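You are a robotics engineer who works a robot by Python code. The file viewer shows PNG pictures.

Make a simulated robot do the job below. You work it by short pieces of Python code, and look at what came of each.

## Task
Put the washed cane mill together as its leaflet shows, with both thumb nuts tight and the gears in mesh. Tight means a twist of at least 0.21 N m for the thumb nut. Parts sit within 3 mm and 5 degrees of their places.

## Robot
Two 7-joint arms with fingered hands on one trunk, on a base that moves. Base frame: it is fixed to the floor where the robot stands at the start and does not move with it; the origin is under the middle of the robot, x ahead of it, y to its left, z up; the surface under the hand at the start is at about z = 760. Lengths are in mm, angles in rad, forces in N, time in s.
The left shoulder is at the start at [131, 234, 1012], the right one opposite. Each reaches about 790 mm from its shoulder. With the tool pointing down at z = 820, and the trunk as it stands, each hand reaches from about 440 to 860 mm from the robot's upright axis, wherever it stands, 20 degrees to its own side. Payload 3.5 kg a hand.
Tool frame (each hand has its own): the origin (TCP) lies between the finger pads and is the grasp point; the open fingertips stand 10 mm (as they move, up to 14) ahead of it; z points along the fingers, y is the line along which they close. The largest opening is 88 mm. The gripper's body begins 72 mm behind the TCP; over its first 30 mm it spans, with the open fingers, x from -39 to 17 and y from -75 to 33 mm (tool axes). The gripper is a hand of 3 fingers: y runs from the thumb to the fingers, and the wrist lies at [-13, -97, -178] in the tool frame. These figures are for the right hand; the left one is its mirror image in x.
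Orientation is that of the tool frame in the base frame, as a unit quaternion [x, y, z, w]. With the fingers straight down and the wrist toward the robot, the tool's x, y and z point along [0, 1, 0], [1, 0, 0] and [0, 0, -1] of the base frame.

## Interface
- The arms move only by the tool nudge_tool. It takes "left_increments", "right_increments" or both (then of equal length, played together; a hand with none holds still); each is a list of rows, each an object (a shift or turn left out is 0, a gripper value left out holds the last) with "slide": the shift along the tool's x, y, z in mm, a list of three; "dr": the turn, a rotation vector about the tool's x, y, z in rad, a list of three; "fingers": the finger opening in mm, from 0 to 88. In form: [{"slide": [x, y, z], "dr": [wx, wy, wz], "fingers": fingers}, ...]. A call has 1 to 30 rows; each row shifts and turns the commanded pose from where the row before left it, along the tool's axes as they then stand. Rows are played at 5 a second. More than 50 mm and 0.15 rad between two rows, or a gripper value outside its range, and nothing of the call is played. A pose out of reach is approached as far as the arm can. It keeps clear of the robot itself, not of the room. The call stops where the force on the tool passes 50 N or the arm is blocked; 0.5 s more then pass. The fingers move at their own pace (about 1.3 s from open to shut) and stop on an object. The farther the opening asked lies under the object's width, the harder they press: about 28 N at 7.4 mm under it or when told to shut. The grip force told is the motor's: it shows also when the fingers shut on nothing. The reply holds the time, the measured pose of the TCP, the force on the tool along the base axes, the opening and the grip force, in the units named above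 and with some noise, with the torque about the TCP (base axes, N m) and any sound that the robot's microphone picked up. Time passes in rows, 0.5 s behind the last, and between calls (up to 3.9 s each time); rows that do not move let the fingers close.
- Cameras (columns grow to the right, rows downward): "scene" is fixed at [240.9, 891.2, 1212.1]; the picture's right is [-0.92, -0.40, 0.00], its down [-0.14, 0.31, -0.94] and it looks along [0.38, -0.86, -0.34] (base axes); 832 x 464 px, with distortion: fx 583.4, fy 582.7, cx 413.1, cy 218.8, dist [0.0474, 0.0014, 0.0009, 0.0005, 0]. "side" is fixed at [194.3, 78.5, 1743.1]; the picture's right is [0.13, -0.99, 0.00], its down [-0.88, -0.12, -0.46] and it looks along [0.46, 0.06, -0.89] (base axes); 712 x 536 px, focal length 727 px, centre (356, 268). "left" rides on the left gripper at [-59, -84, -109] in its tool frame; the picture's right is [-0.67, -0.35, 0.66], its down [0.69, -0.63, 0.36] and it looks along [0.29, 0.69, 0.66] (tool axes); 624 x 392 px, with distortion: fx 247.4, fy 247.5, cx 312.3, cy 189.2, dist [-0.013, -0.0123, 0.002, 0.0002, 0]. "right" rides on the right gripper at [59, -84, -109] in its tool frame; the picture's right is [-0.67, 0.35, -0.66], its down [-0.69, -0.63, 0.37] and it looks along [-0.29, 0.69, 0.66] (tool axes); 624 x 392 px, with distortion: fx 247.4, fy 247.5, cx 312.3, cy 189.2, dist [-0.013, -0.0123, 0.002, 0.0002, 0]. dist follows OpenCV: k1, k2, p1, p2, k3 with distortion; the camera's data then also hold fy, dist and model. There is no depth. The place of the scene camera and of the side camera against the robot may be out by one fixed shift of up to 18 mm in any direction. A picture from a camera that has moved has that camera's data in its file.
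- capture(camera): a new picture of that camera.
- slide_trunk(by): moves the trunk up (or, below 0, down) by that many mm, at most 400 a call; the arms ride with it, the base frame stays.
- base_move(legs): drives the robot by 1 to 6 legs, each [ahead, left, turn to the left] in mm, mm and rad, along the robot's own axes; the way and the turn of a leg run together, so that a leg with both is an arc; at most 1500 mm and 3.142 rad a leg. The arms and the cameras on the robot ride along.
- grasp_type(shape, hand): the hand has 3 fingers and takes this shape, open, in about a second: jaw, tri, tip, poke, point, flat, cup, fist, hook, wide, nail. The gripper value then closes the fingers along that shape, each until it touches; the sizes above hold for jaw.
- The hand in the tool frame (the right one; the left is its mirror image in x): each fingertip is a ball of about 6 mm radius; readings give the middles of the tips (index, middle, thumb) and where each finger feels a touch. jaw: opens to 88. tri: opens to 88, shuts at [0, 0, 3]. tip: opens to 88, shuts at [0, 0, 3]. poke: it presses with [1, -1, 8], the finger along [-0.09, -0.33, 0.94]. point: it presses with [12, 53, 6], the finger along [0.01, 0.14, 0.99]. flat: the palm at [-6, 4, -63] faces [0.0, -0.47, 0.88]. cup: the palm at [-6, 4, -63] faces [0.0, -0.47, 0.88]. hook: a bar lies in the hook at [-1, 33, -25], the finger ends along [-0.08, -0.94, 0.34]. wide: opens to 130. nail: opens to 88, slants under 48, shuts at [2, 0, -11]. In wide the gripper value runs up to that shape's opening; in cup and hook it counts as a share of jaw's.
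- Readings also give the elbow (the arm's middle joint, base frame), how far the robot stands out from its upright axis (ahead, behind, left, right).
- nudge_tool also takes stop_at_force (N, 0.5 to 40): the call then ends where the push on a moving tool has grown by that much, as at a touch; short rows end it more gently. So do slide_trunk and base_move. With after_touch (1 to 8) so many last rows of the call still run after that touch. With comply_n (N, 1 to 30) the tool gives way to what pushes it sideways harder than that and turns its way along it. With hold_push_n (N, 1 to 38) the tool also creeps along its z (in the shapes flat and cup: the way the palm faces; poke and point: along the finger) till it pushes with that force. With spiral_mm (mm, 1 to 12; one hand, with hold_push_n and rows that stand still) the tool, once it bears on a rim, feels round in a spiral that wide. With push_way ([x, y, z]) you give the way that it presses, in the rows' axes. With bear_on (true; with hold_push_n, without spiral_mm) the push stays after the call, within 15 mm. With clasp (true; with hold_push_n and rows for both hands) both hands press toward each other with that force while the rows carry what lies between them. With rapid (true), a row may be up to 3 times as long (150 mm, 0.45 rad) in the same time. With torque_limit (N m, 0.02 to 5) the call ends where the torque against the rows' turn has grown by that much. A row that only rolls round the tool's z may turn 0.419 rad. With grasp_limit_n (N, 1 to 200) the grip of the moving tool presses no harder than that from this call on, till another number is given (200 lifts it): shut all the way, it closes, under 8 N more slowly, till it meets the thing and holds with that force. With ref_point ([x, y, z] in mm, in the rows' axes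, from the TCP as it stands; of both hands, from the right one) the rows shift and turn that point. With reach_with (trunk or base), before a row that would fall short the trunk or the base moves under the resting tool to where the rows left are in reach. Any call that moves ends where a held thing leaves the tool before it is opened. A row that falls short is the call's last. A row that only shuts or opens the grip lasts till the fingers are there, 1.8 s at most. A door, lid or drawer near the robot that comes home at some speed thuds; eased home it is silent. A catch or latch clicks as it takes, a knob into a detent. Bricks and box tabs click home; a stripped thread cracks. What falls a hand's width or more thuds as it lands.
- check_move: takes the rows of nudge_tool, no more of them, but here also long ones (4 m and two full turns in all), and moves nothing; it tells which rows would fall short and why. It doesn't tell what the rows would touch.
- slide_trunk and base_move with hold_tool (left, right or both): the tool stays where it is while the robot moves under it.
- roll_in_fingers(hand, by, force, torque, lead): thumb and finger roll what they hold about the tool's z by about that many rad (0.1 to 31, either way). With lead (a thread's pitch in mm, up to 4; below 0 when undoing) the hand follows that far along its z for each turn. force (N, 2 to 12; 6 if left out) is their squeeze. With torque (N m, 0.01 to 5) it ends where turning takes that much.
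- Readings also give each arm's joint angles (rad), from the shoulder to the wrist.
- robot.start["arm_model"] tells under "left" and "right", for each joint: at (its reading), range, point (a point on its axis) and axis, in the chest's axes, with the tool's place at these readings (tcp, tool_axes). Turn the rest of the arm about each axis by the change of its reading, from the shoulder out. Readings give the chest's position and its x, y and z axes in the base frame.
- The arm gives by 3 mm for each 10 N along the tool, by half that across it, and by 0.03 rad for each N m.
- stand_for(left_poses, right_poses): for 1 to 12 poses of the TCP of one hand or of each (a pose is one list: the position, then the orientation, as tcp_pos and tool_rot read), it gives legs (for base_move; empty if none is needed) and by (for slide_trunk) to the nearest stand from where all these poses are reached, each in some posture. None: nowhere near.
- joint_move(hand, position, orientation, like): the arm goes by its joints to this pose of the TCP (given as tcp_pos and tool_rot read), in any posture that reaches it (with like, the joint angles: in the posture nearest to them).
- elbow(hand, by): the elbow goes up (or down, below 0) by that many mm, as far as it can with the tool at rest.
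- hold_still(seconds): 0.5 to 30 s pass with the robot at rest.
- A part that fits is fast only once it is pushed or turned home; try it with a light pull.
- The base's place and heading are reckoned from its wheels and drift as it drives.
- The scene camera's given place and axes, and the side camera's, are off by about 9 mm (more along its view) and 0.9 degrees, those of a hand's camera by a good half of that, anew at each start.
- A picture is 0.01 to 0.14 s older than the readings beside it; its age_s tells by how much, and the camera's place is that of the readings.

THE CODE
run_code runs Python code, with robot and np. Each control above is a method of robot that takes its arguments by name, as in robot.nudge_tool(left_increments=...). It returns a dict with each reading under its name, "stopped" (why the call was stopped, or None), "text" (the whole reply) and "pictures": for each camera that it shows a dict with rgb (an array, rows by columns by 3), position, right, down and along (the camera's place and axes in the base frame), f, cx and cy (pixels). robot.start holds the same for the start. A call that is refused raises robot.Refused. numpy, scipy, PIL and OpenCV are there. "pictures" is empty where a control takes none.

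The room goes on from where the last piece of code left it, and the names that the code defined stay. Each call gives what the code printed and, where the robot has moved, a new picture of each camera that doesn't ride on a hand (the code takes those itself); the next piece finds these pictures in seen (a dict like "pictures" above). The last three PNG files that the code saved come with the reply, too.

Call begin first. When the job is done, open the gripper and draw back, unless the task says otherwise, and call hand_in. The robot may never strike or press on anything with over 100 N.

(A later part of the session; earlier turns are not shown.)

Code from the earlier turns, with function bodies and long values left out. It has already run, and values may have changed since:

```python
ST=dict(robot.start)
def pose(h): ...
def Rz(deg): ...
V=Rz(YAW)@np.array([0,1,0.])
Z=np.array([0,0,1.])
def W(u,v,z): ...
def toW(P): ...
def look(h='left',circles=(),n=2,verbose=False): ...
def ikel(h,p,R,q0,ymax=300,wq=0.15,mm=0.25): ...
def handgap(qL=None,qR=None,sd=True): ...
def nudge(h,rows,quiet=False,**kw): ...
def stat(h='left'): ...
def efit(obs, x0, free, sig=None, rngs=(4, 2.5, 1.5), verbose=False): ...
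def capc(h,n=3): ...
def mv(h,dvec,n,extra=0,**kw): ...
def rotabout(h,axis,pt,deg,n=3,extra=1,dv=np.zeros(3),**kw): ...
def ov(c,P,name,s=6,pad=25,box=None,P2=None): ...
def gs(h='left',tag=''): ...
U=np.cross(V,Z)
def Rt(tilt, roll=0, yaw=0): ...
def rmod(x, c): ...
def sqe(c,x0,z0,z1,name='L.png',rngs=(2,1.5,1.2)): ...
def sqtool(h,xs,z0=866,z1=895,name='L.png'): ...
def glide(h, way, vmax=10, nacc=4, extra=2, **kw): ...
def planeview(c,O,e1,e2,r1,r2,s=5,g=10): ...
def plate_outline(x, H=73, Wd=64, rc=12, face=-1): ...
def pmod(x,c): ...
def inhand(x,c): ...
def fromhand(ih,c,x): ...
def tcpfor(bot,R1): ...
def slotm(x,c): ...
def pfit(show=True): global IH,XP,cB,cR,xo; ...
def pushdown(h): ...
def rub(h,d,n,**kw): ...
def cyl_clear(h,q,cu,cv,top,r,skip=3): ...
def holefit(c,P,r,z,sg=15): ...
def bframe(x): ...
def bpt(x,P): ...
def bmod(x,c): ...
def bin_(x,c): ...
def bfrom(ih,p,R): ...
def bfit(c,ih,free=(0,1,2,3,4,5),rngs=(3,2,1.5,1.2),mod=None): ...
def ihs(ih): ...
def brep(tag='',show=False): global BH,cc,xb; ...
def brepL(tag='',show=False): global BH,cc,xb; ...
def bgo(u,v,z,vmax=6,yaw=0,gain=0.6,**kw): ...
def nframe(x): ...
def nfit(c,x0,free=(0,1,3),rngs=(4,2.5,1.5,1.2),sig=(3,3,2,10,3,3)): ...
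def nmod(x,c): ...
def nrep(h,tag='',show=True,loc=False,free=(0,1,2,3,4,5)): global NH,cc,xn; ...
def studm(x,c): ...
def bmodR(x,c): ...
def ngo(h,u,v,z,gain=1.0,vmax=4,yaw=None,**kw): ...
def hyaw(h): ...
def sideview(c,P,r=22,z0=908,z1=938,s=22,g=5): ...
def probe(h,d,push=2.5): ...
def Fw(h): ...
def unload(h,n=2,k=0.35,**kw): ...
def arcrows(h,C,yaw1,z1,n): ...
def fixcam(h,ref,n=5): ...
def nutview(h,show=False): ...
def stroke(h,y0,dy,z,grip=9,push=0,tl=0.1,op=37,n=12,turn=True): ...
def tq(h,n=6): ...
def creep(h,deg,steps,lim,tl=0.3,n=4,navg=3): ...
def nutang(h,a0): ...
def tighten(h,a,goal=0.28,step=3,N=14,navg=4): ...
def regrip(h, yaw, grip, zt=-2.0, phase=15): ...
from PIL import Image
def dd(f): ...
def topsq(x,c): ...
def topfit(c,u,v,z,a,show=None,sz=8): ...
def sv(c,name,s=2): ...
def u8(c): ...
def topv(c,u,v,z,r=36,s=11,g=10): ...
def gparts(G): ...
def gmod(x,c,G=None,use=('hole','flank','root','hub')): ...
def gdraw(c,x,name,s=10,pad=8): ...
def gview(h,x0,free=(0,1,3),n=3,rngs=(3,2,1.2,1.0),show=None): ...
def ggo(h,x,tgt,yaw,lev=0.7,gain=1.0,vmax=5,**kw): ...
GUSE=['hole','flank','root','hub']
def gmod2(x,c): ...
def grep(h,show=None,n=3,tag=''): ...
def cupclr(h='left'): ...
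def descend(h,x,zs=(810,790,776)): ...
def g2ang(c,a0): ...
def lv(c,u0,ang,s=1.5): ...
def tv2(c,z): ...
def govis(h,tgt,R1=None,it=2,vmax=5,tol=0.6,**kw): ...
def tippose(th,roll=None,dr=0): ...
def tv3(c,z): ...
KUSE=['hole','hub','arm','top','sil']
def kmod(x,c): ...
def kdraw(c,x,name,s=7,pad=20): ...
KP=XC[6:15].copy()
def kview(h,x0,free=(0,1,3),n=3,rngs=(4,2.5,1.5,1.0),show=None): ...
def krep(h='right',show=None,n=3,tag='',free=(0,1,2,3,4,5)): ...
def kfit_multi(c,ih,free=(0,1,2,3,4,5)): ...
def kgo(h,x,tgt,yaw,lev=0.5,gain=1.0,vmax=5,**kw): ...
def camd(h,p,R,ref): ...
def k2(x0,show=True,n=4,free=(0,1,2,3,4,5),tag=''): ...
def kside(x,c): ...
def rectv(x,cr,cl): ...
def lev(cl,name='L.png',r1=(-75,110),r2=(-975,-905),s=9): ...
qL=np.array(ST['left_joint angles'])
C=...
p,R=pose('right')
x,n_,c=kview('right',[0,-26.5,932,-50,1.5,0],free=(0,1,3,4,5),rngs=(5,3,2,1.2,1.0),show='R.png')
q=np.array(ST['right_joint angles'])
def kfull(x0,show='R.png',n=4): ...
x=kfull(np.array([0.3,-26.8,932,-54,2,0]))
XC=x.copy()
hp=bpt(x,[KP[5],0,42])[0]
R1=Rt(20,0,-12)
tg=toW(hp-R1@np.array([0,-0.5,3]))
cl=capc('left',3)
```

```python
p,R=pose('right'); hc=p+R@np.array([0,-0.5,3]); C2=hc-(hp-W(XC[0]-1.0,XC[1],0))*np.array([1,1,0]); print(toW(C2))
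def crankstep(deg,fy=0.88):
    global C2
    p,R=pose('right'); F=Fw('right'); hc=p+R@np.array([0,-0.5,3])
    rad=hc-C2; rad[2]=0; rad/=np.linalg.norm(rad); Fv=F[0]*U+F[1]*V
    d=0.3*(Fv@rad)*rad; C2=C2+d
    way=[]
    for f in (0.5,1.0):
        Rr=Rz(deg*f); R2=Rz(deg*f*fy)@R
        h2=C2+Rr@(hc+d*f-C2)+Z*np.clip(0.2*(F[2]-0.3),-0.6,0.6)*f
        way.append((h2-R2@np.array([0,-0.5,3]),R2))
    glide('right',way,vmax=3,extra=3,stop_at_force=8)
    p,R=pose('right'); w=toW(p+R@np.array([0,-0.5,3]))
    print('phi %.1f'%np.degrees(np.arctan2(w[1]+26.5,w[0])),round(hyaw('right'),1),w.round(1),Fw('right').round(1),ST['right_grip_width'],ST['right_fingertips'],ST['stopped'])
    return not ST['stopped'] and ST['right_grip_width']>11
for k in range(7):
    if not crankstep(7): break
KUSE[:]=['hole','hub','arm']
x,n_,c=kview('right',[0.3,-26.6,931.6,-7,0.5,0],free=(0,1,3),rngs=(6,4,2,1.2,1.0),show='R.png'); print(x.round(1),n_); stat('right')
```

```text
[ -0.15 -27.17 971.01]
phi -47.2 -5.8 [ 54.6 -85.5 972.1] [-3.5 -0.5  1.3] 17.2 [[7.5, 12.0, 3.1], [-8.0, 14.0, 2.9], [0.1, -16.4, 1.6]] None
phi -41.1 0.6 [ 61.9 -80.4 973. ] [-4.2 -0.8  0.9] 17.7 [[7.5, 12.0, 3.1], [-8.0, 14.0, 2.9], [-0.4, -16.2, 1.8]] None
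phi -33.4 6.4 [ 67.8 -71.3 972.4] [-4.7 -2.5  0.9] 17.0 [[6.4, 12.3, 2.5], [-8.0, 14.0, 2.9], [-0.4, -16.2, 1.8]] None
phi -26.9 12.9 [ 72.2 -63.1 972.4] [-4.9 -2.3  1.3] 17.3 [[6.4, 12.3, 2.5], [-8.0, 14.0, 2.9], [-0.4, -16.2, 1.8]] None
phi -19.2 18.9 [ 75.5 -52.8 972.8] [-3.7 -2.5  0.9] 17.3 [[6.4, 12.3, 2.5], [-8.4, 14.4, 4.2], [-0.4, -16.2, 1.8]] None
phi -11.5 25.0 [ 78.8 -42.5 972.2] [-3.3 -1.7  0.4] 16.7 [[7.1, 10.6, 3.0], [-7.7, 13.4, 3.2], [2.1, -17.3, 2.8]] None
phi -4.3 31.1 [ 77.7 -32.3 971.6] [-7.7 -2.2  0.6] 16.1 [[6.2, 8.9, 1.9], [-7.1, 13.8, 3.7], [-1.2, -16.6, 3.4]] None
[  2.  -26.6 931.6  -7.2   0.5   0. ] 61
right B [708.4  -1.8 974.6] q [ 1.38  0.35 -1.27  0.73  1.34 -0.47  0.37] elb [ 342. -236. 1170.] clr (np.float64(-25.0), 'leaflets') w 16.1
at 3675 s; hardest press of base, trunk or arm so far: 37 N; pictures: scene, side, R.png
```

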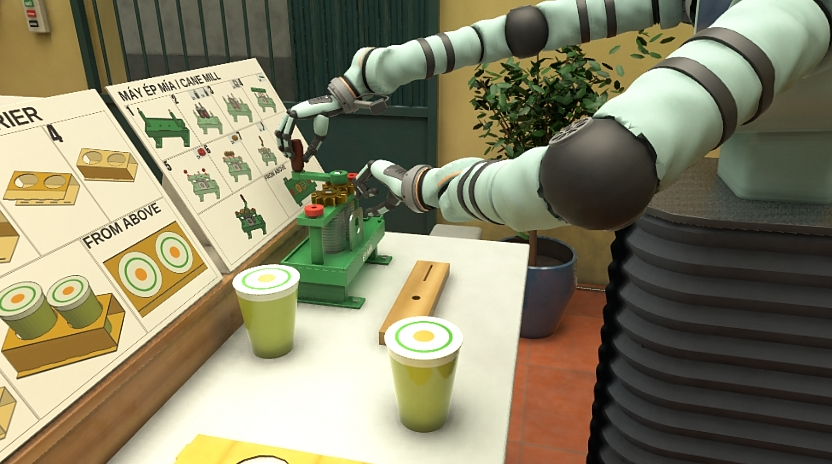

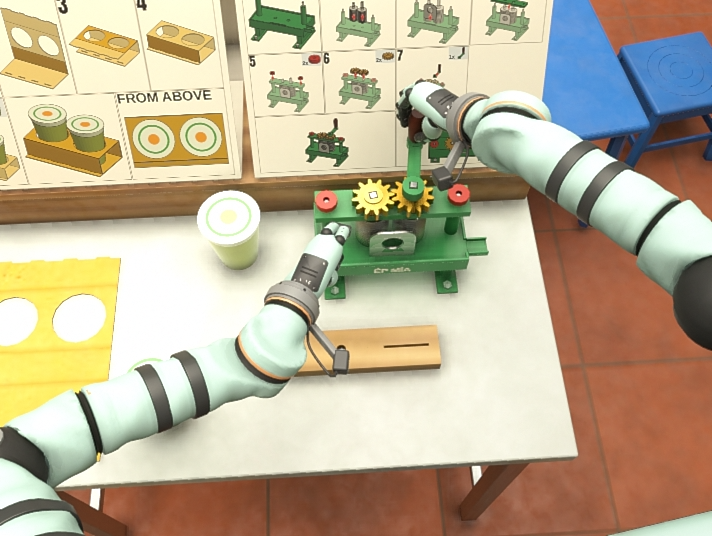

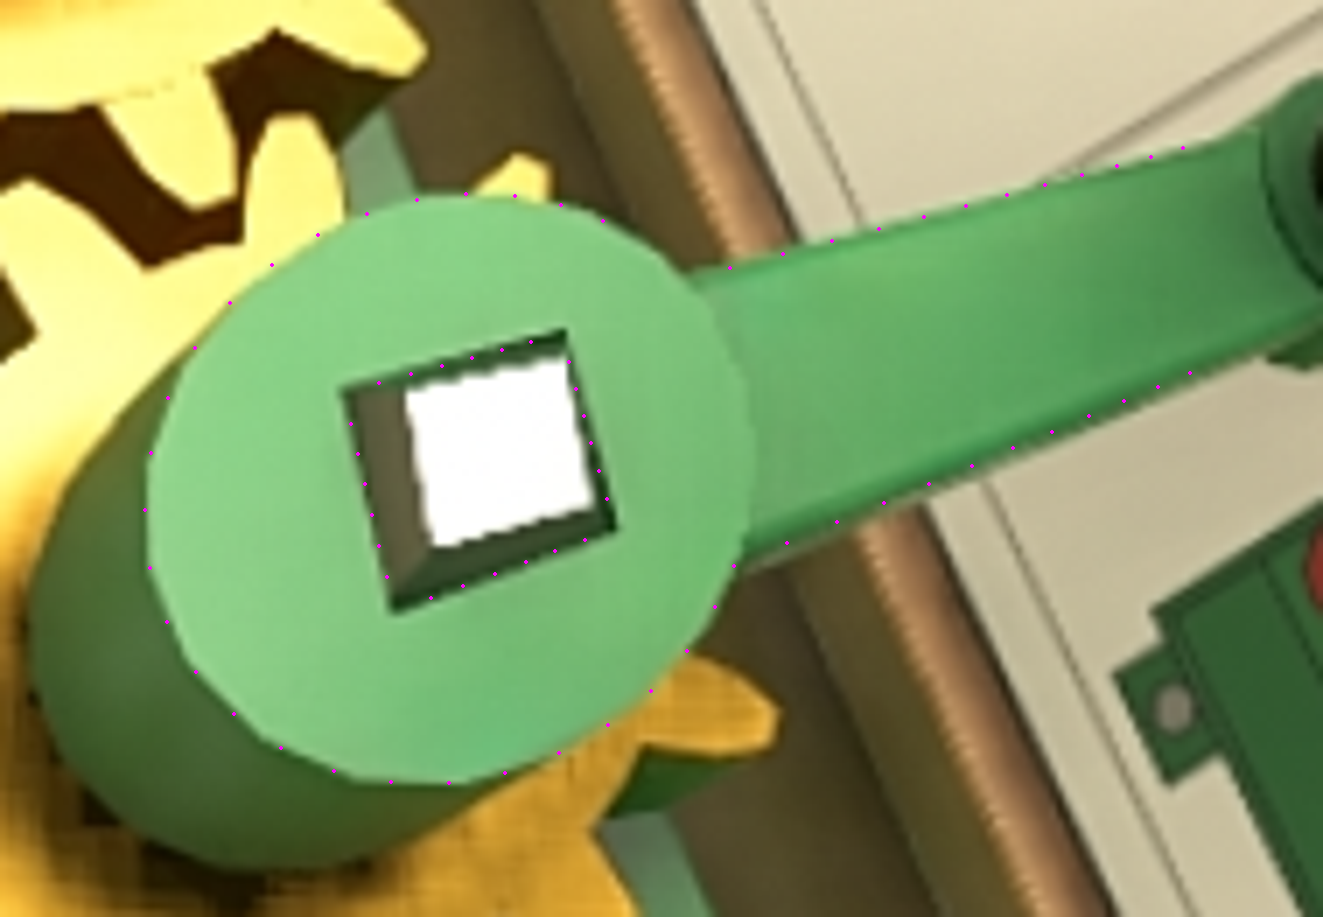

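```python
mv('right',-U*2.0,2,extra=3); C2=C2-U*2.0; print(Fw('right'))
crankstep(4,fy=0.7)
x,n_,c=kview('right',[0.8,-26.6,931.6,-3,0.5,0],free=(0,1,3),rngs=(6,4,2,1.2,1.0)); print(x.round(1),n_)
crankstep(float(np.clip(0.5-x[3],1,5)),fy=0.7)
x,n_,c=kview('right',[0.8,-26.6,931.6,0,0.5,0],free=(0,1,3),rngs=(6,4,2,1.2,1.0)); print(x.round(1),n_)
print(unload('right',n=3,k=0.3))
x,n_,c=kview('right',[0.8,-26.6,931.6,0,0.5,0],free=(0,1,3),rngs=(6,4,2,1.2,1.0),show='R.png'); print(x.round(1),n_)
```

```text
[-4.59 -2.15 -0.06]
phi 1.2 33.8 [ 77.2 -24.9 969.3] [-4.6 -2.2 -0.1] 0.7 [[7.5, 6.6, 2.9], [-6.9, 6.2, 3.9], [-0.5, -7.2, 2.3]] stopped in row 7 (right hand): the held thing left the tool; the commanded pose is now the measured one
[  1.9 -25.7 931.6  -6.    0.5   0. ] 45
phi 6.6 36.9 [ 75.1 -17.8 969.3] [ 0.2 -0.   0.1] 0.1 [[8.3, 1.6, 2.8], [-7.7, 1.7, 1.6], [-0.1, -1.4, 1.6]] None
[  2.  -25.7 931.6   1.5   0.5   0. ] 38
[ 0.2 -0.   0.1]
[  2.  -25.7 931.6   1.5   0.5   0. ] 37
at 3681 s; hardest press of base, trunk or arm so far: 37 N; pictures: scene, side, R.png
```

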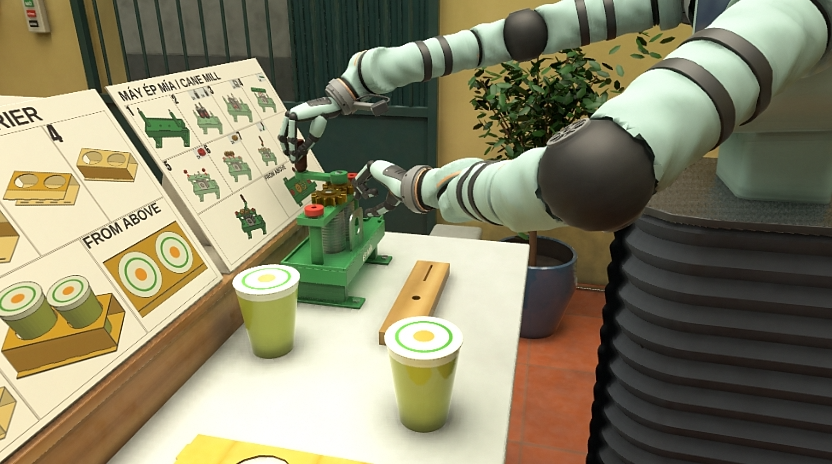

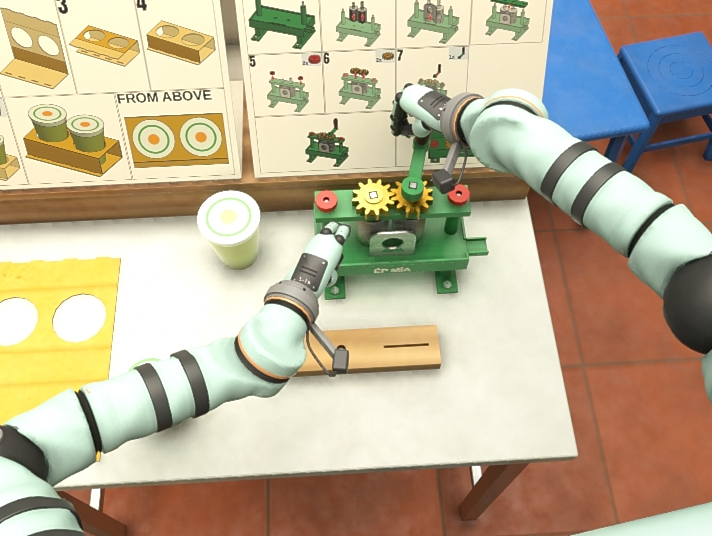

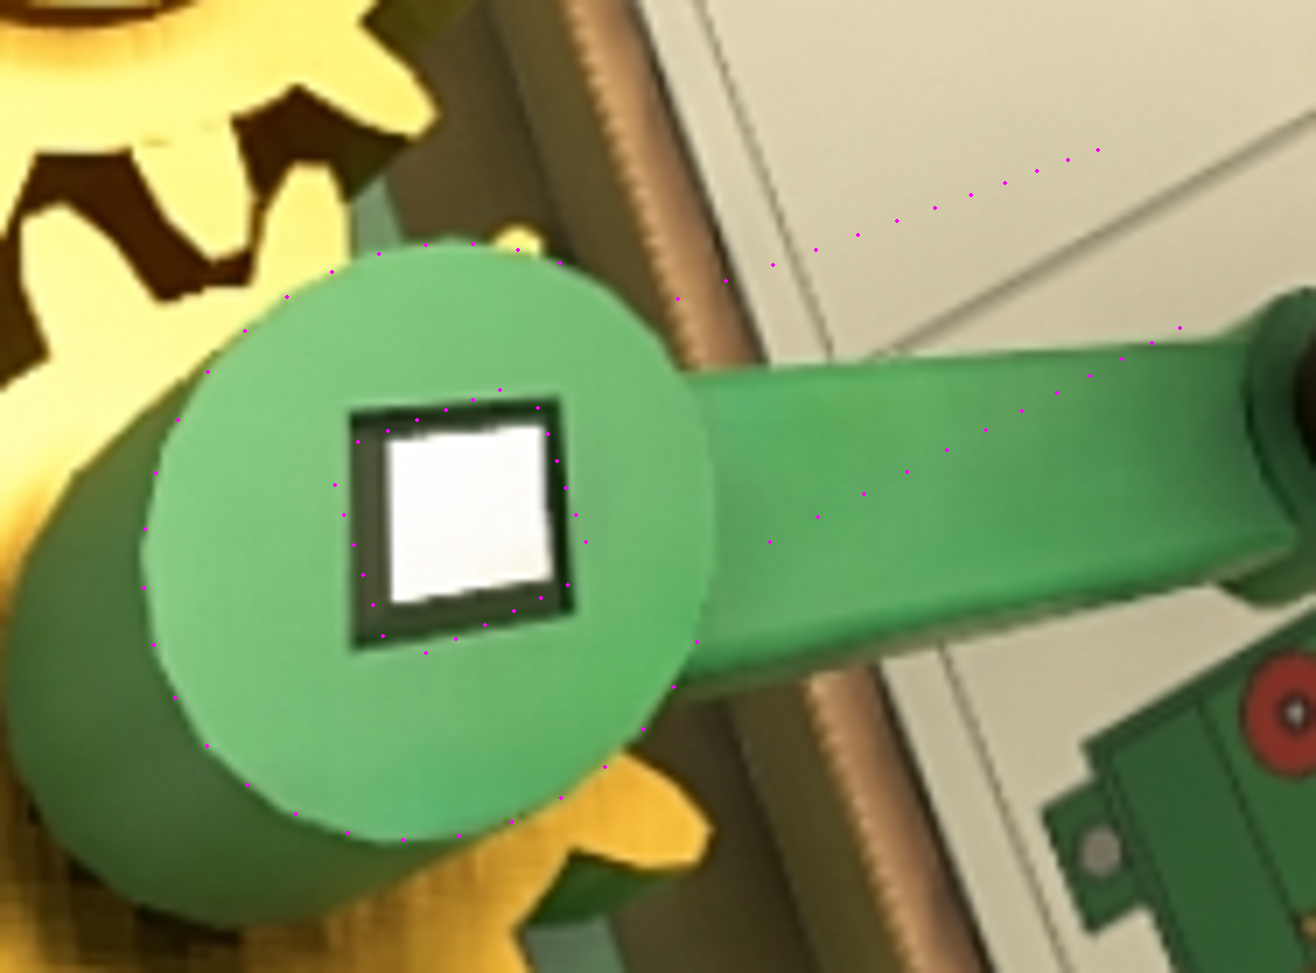

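```python
p,R=pose('right')
glide('right',[(p+R[:,0]*6,R),(p+R[:,0]*8+Z*55-U*8,R)],vmax=5,stop_at_force=2); print(ST['stopped'])
glide('right',[(W(62,-62,1030),Rt(15,0,15))],vmax=8); print(ST['stopped']); stat('right')
KUSE[:]=['hole','hub','arm','top','sil']
best=None
for a in (-20,-16,-12):
    x,n_,c=kview('right',[1,-26.6,931.6,a,0.5,0],free=(0,1,3),rngs=(6,4,2,1.2,1.0)); print(x.round(1),n_)
    if best is None or n_>best[1]: best=(x,n_)
x=kfull(best[0])
```

```text
None
None
right B [ 694.1  -30.7 1030.6] q [ 1.46  0.51 -1.29  1.08  1.07 -0.9   1.13] elb [ 348. -275. 1210.] clr (np.float64(-25.0), 'leaflets') w 0.1 
[  1.5 -25.9 931.6 -17.9   0.5   0. ] 63
[  1.5 -25.9 931.6 -14.5   0.5   0. ] 99
[  1.6 -25.8 931.6 -14.5   0.5   0. ] 95
[  1.7 -25.5 931.3 -14.1   0.5   1.3] [96, 21] handle [ 79.9 -46.1 972.7]
at 3688 s; hardest press of base, trunk or arm so far: 37 N; pictures: scene, side, R.png, L.png
```

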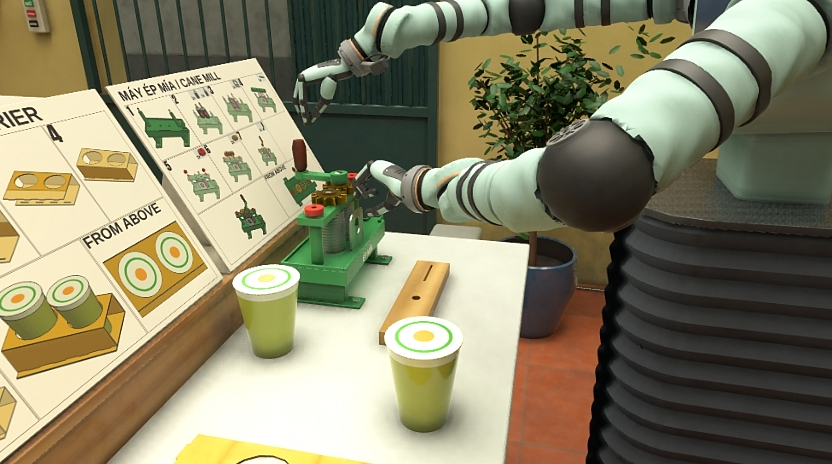

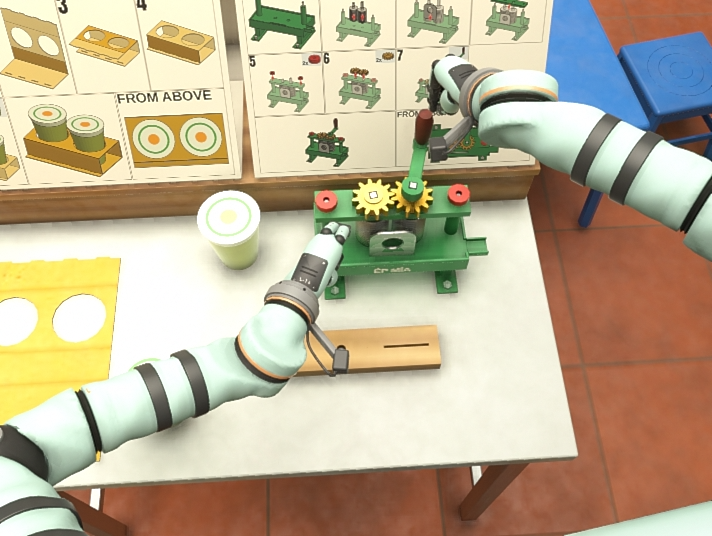

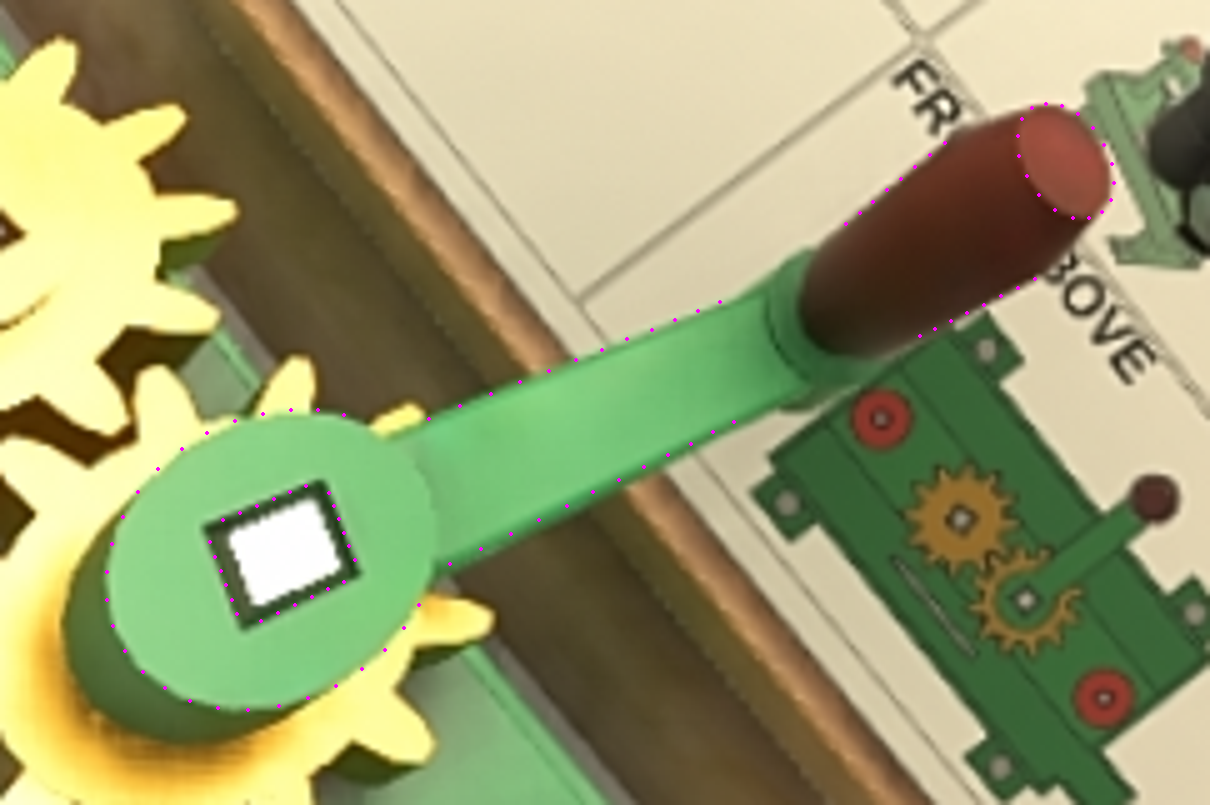

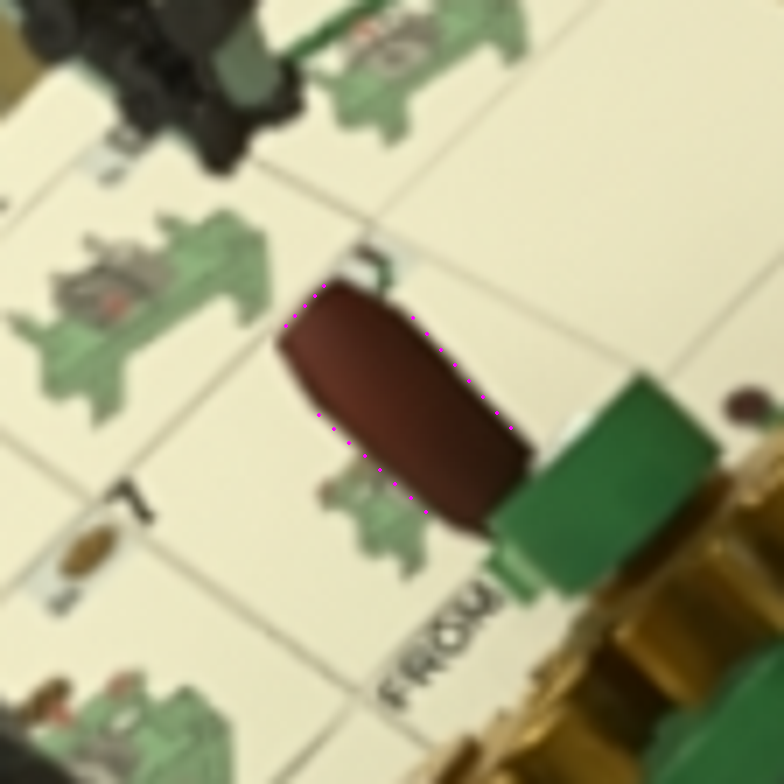

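```python
XC=x.copy(); R1=Rt(24,0,30); TIP=np.array([8.3,1.6,2.8])
def pushpose(phi,gap):
    ph=np.radians(phi); hcn=W(1.2+80.5*np.cos(ph),-26+80.5*np.sin(ph),981); t=-np.sin(ph)*U+np.cos(ph)*V
    return hcn-t*(12.2+5.5+gap)-R1@TIP
tg=toW(pushpose(-14,8)); print(tg)
q2,e,el=ikel('right',pushpose(3,0),R1,np.array(ST['right_joint angles']),ymax=480); print(q2.round(2),e)
c=govis('right',(tg[0],tg[1],1020),R1=R1,it=1)
c=govis('right',tg,it=2,stop_at_force=1.8,vmax=5)
off=pose('right')[0]-c['tv'][0]
def kang(a):
    KUSE[:]=['hole','hub','arm']
    c=look('right',n=3); best=None
    for da in (-3,0,3):
        c.pop('kcam',None)
        x,E=efit([(c,kmod)],[1.5,-26,931.5,a+da,0.5,0],[0,1,3],rngs=(6,4,2,1.2,1.0))
        if best is None or len(E[0])>best[1]: best=(x,len(E[0]))
    return best[0],best[1],c
a=-14
if not ST['stopped']:
    for ph in (-12,-7,-3):
        glide('right',[(pushpose(ph,0)+off,R1)],vmax=2.5,extra=3,stop_at_force=7)
        x,n_,c=kang(max(a,ph-2)); a=x[3]; print(ph,x.round(1),n_,Fw('right').round(1),ST['right_touch'],ST['stopped'])
        if ST['stopped']: break
    kdraw(c,x,'R.png',s=4,pad=50)
```

```text
[ 74.99 -78.9  982.91]
[ 1.4   0.42 -1.41  0.8   1.21 -0.33  0.55] 0.0
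at [  76.   -78.7 1020.3] F [-0.1 -0.2 -0. ]
at [ 74.8 -78.8 982.6] F [ 0.  -0.1 -0.1]
-12 [  2.1 -25.1 931.5 -13.    0.5   0. ] 71 [-1.3 -1.6 -0. ] None None
-7 [  1.8 -25.7 931.5  -7.7   0.5   0. ] 64 [-2.1 -2.7  0.5] None None
-3 [  1.5 -25.9 931.5  -2.7   0.5   0. ] 59 [-0.1 -3.6  0.1] [[11.7, 11.1, -5.6], None, None] None
at 3701 s; hardest press of base, trunk or arm so far: 37 N; pictures: scene, side, R.png
```

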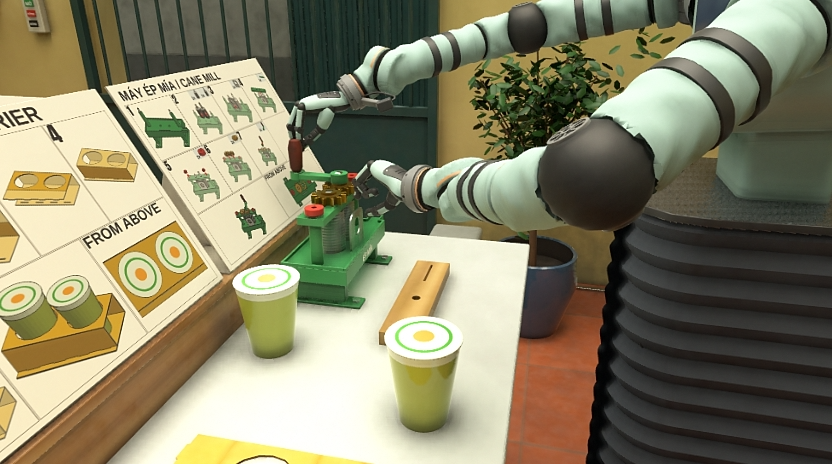

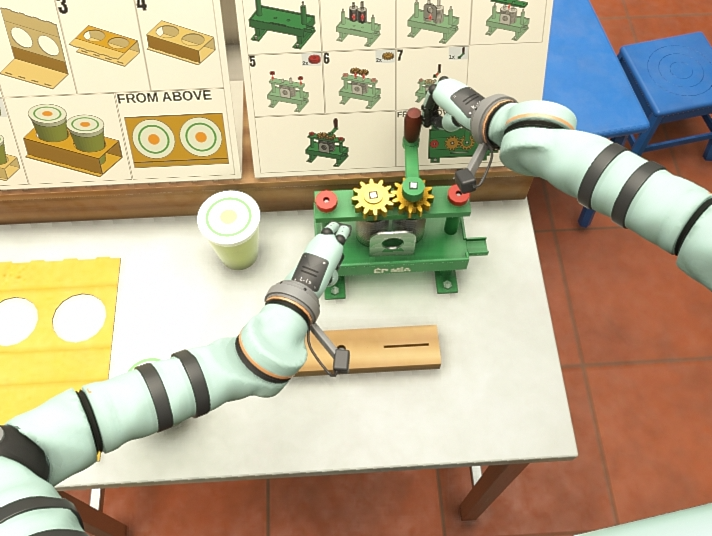

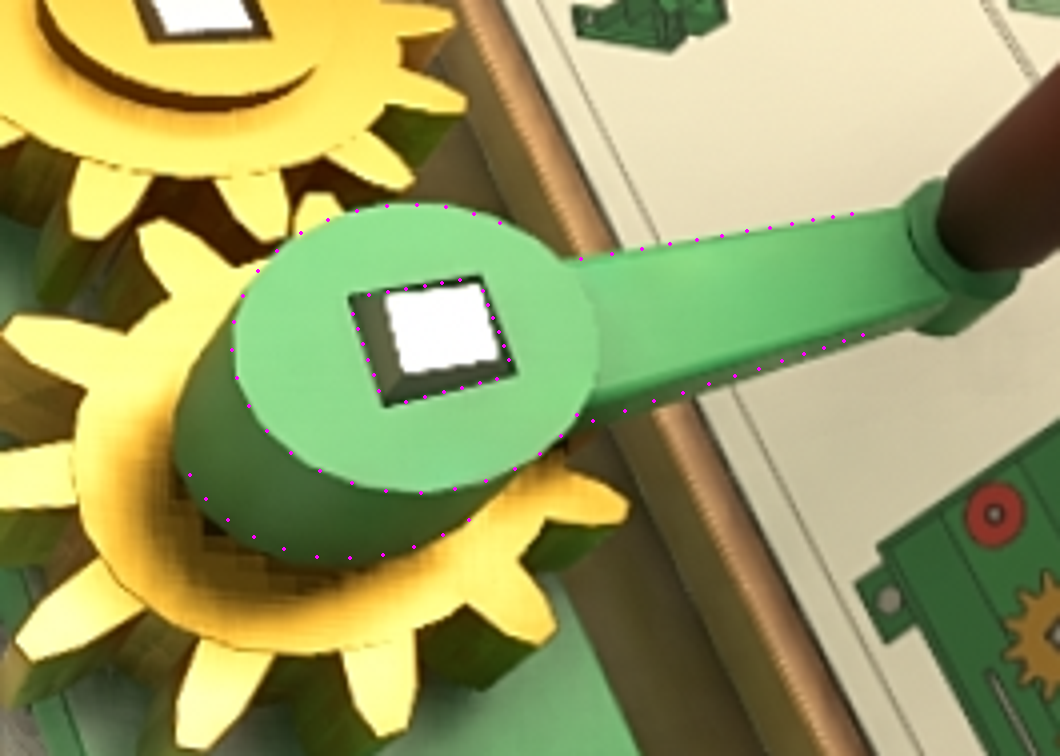

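```python
glide('right',[(pushpose(1.5,0)+off,R1)],vmax=2.5,extra=3,stop_at_force=7)
x,n_,c=kang(1); print(x.round(1),n_,Fw('right').round(1),ST['stopped'])
glide('right',[(pushpose(1.5,10)+off,R1)],vmax=3,extra=3)
x,n_,c=kang(1); print(x.round(1),n_,Fw('right').round(1),ST['stopped'])
p,R=pose('right'); glide('right',[(p+Z*45-U*10,R),(W(55,-45,1035),Rt(12,0,5))],vmax=7); print(ST['stopped'])
def allang(ac,a1,a2):
    KUSE[:]=['hole','hub','arm','top','sil']
    xk=kfull(np.array([1.2,-26,931.4,ac,0.5,0]),show=None)
    c=look('right',n=5); GUSE[:]=['flank','root']; out=[]
    for v,z,a0 in ((26.3,931.4,a1),(-26.5,931.4,a2)):
        best=None
        for da in (-10,-5,0,5,10):
            xg,E=efit([(c,gmod2)],[0.5,v,z,a0+da,0,0],[0,1,3],sig=[1,1,1,10,1,1],rngs=(2.5,1.5,1.0))
            if best is None or len(E[0])>best[1]: best=(xg,len(E[0]))
        out.append(best)
    s1,i1=topfit(c,0.3,26.3,930.7,0); s2,i2=topfit(c,1,-26,948.3,0)
    print('gear1',out[0][0][:4].round(1),out[0][1],'gear2',out[1][0][:4].round(1),out[1][1],'short',s1.round(1),'long',s2.round(1))
    return xk,c
xk,c=allang(0,-10,-6)
Image.fromarray(planeview(u8(c),W(0,0,927),-V,-U,(-110,110),(-60,45),s=7,g=0)).save('R.png')
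e2=np.cos(np.radians(30))*Z+np.sin(np.radians(30))*U
Image.fromarray(planeview(u8(c),W(145,0,950),-V,-e2,(50,190),(20,130),s=8,g=0)).save('L.png')
```

```text
[  1.4 -26.3 931.5   4.3   0.5   0. ] 66 [-1.6 -2.9  1.2] None
[  1.9 -25.7 931.5  -1.3   0.5   0. ] 71 [0.  0.1 0.2] None
None
[  1.1 -26.5 931.6  -0.4   0.8  -0. ] [93, 20] handle [ 82.3 -27.  972.4]
gear1 [ -0.4  26.3 931.4  -5.9] 108 gear2 [  0.2 -26.3 931.4  -3.9] 93 short [-0.2 26.4 -1.9  7.5] long [  0.6 -26.6  -0.4   7.7]
at 3711 s; hardest press of base, trunk or arm so far: 37 N; pictures: scene, side, R.png, L.png
```

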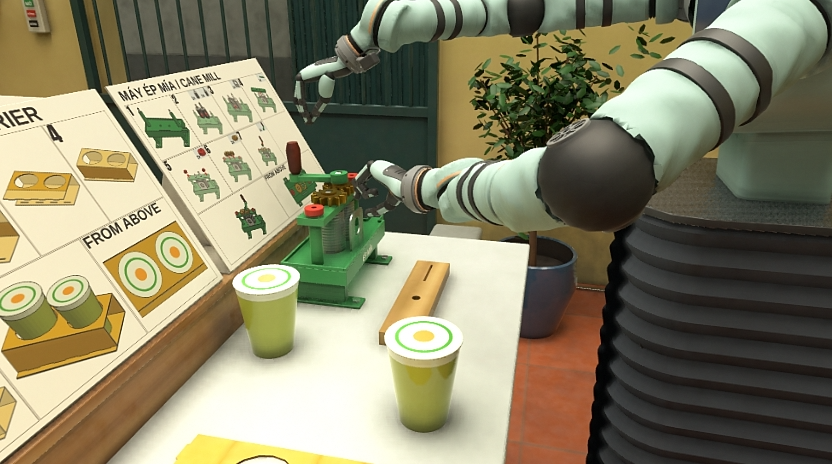

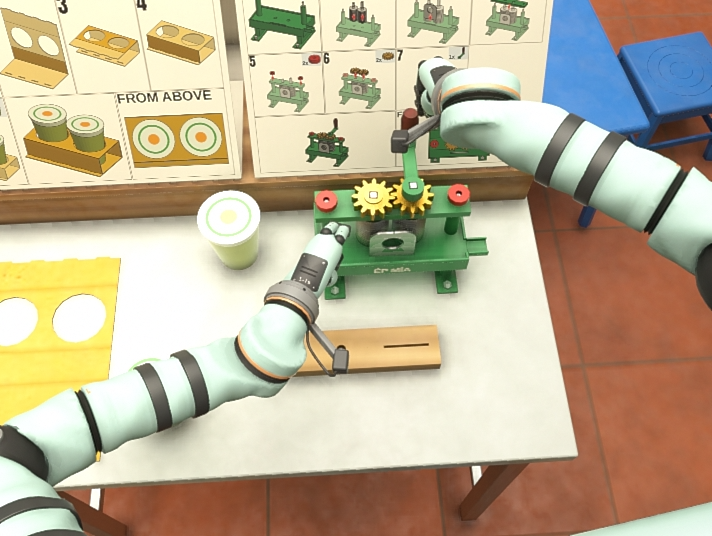

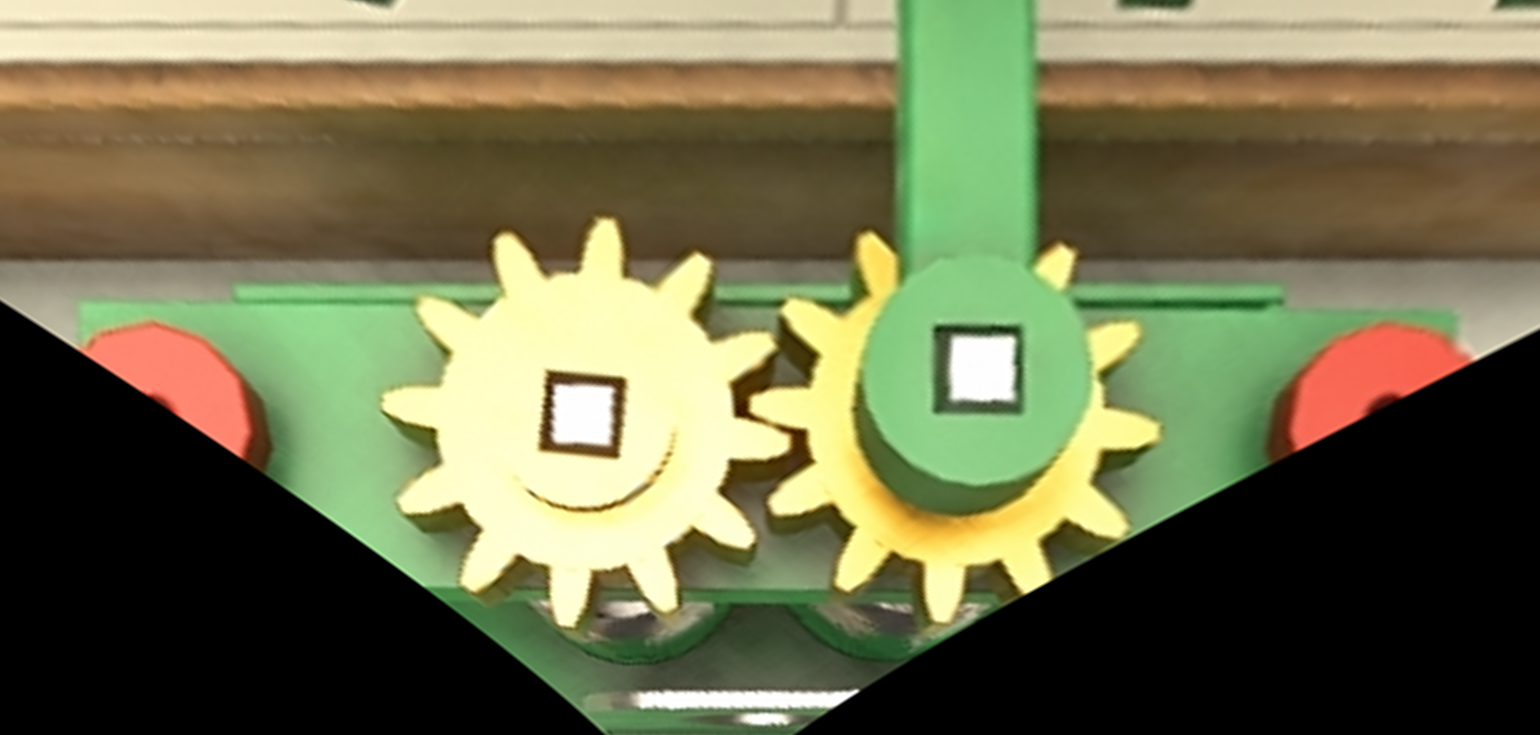

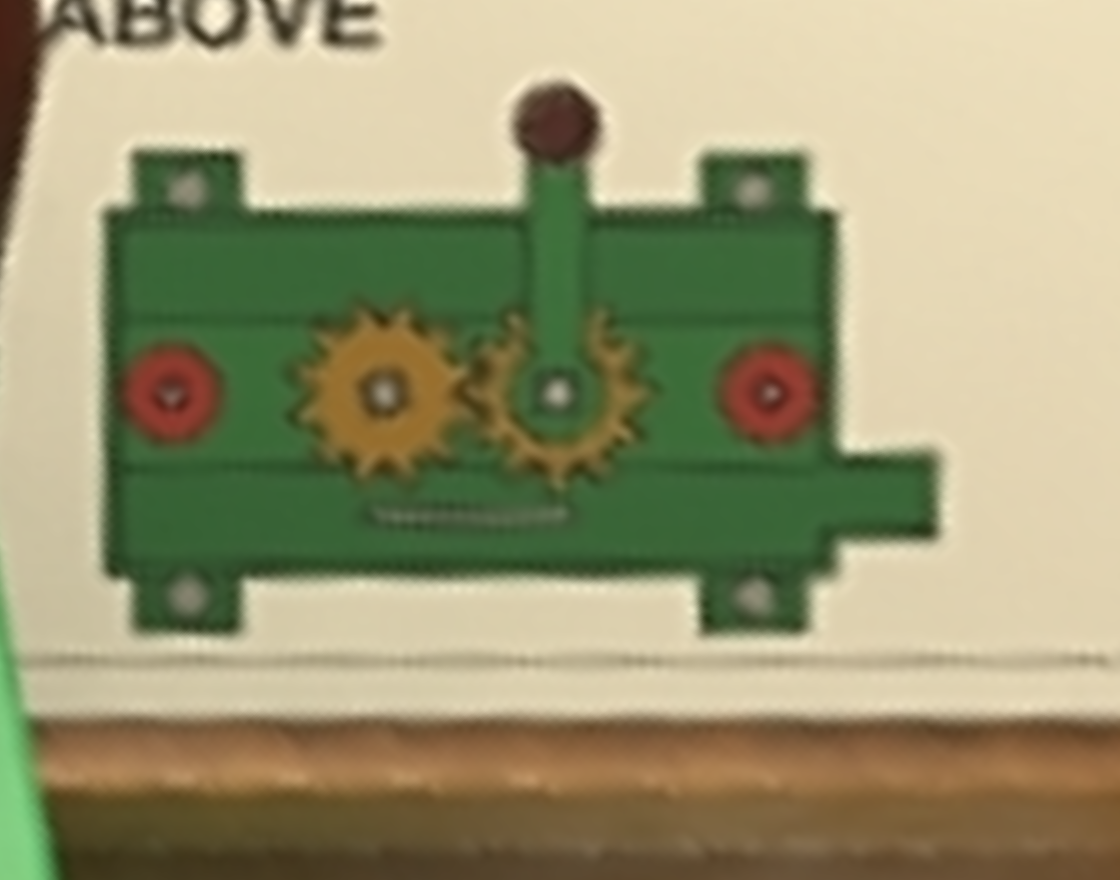

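```python
glide('right',[(W(10,-100,1035),Rt(5,0,0)),(W(-110,-190,990),Rt(0,0,0))],vmax=12); print(ST['stopped'])
glide('left',[(W(-85,75,965),Rt(25,0,-15)),(W(-30,45,975),Rt(5,0,0))],vmax=9); print(ST['stopped']); stat('left')
nudge('left',[{'fingers':68},{},{}],quiet=True)
glide('left',[(W(0,26,960),Rt(0,0,9))],vmax=6); print(ST['stopped'],ST['left_shape'],handgap(sd=False))
GUSE[:]=['flank','root','hub']
c=look('left',n=4); xg,E=efit([(c,gmod2)],[0,26.3,931.4,-6,0,0],[0,1,3],rngs=(2.5,1.5,1.0)); print(xg.round(1),toW(c['tv'][0]).round(1))
sv(c,'L.png')
```

```text
None
None
left B [601.3  75.3 974.3] q [ 1.35  0.66 -1.31  1.5   1.1  -1.38  1.7 ] elb [ 335.  331. 1190.] clr (np.float64(33.90605073205911), 'sshaft') w 23.0 
None tip 100.13511904157062
[ -0.8  26.1 931.4  -5.9   0.    0. ] [  1.8  28.2 960.5]
at 3726 s; hardest press of base, trunk or arm so far: 37 N; pictures: scene, side, L.png
```

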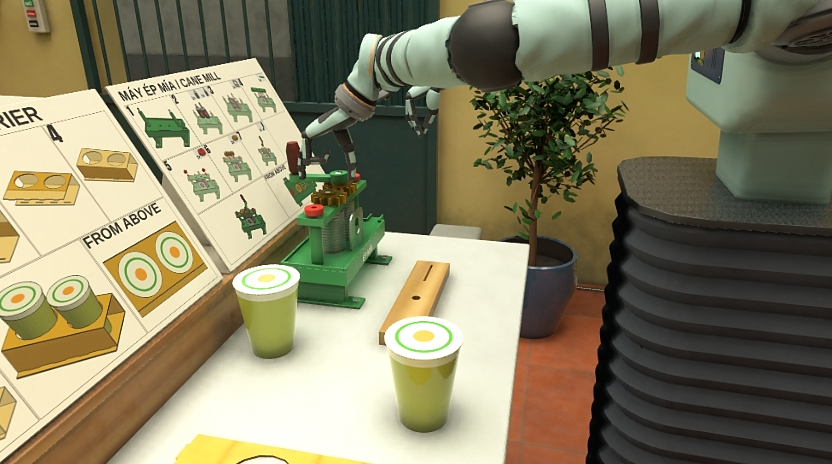

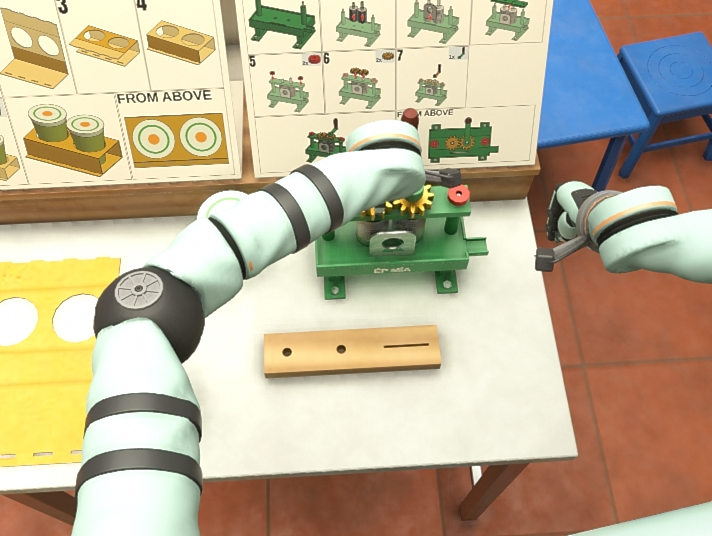

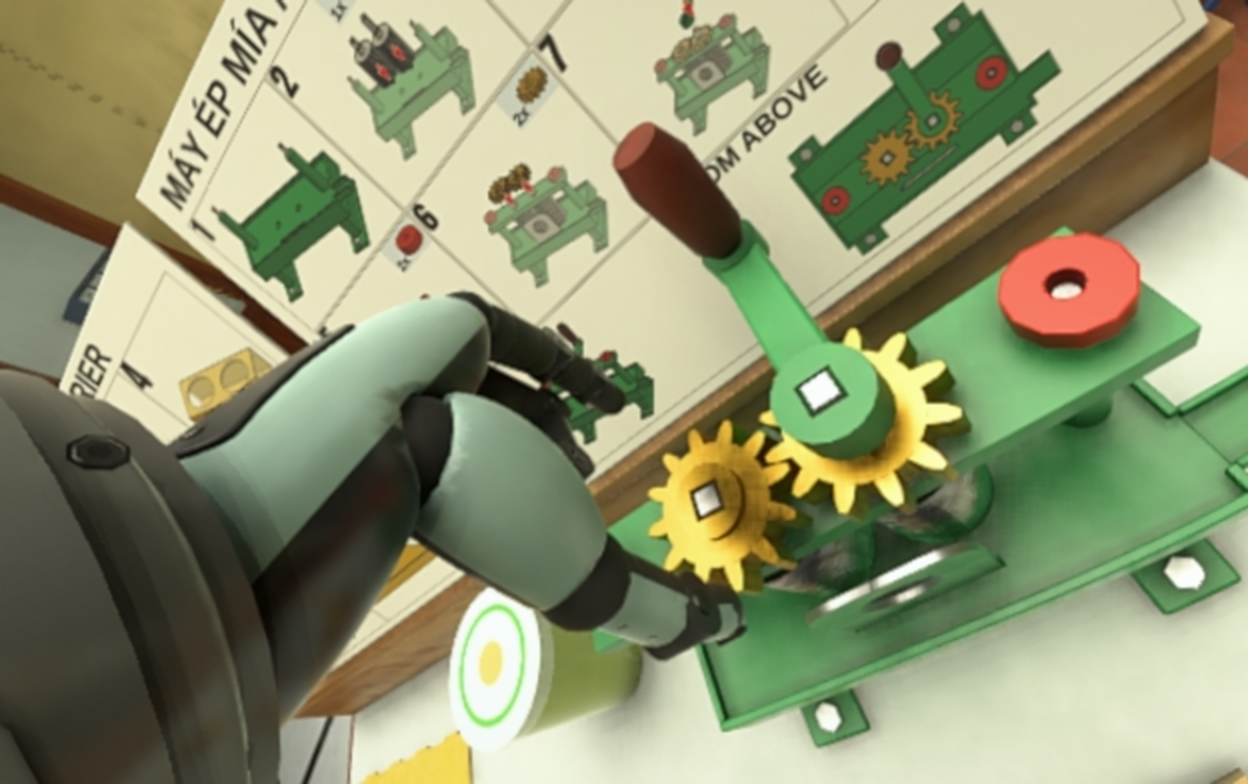

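```python
c=govis('left',(-0.2,26.3,938),it=1,stop_at_force=2)
c=govis('left',(-0.2,26.3,925),it=2,stop_at_force=2,vmax=4)
def both(a1,a2):
    c=look('left',n=3); GUSE[:]=['flank','root']
    x1,E1=efit([(c,gmod2)],[0,26.3,931.4,a1,0,0],[0,1,3],sig=[1,1,1,10,1,1],rngs=(4,2.5,1.5,1.0))
    x2,E2=efit([(c,gmod2)],[0.3,-26.4,931.4,a2,0,0],[0,1,3],sig=[1,1,1,10,1,1],rngs=(4,2.5,1.5,1.0))
    print('g1 %.1f g2 %.1f'%(x1[3],x2[3]),len(E1[0]),len(E2[0]),'yaw %.1f'%hyaw('left'),Fw('left').round(1),ST['left_torque'],ST['stopped']); return x1[3],x2[3]
a1,a2=-6,-4
if not ST['stopped']:
    nudge('left',[{'fingers':0}]+[{}]*5,grasp_limit_n=11); gs('left')
    a1,a2=both(a1,a2)
    for k in range(6):
        p,R=pose('left'); F=Fw('left')
        rotabout('left',Z,p+R@np.array([0,-0.7,0]),-3.5,n=2,extra=3,dv=0.3*(F[0]*U+F[1]*V)+Z*np.clip(0.2*(F[2]-0.3),-0.5,0.5),stop_at_force=6)
        a1,a2=both(a1-3,a2)
        if ST['stopped'] or a2>-1.2 or a1<-20.5: break
```

```text
at [  0.4  26.  937.9] F [-0.6 -0.2  0.1]
at [ -0.4  26.5 924.9] F [-0.2 -0.3 -0.4]
left t=3733.2 p [732.75 127.73 925.  ] yaw/pitch/roll [19.34  0.03  0.25] F [ 1.8 -2.  -0.4] T [ 0.02 -0.    0.  ] w 39.9 gf 9.4  
 z 925.0 w 39.9 gf 9.4 [[0.7, 26.0, 2.7], [7.2, -2.7, -47.7], [0.3, -27.2, 2.5]] [[-0.5, 25.3, 3.6], None, [0.4, -25.2, 1.4]] [ 0.5 -0.5 -0.1] 
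g1 -5.8 g2 -3.9 68 82 yaw 9.0 [ 0.4 -0.6 -0.1] [0.02, -0.001, 0.0] None
g1 -6.7 g2 -3.9 69 84 yaw 5.9 [ 0.9 -0.7 -0.1] [-0.012, -0.039, 0.1] None
g1 -10.0 g2 -3.8 68 84 yaw 2.4 [1.9 0.4 0. ] [-0.013, -0.059, 0.1] None
g1 -13.0 g2 -3.5 66 83 yaw -1.4 [-0.1 -0.1  1.8] [-0.021, -0.019, 0.08] None
g1 -16.8 g2 -1.5 60 82 yaw -5.0 [0.1 0.2 0.5] [-0.07, 0.004, 0.05] None
g1 -19.9 g2 0.6 63 82 yaw -8.2 [0.3 0.4 0.1] [-0.002, -0.03, 0.1] None
at 3739 s; hardest press of base, trunk or arm so far: 37 N; pictures: scene, side
```

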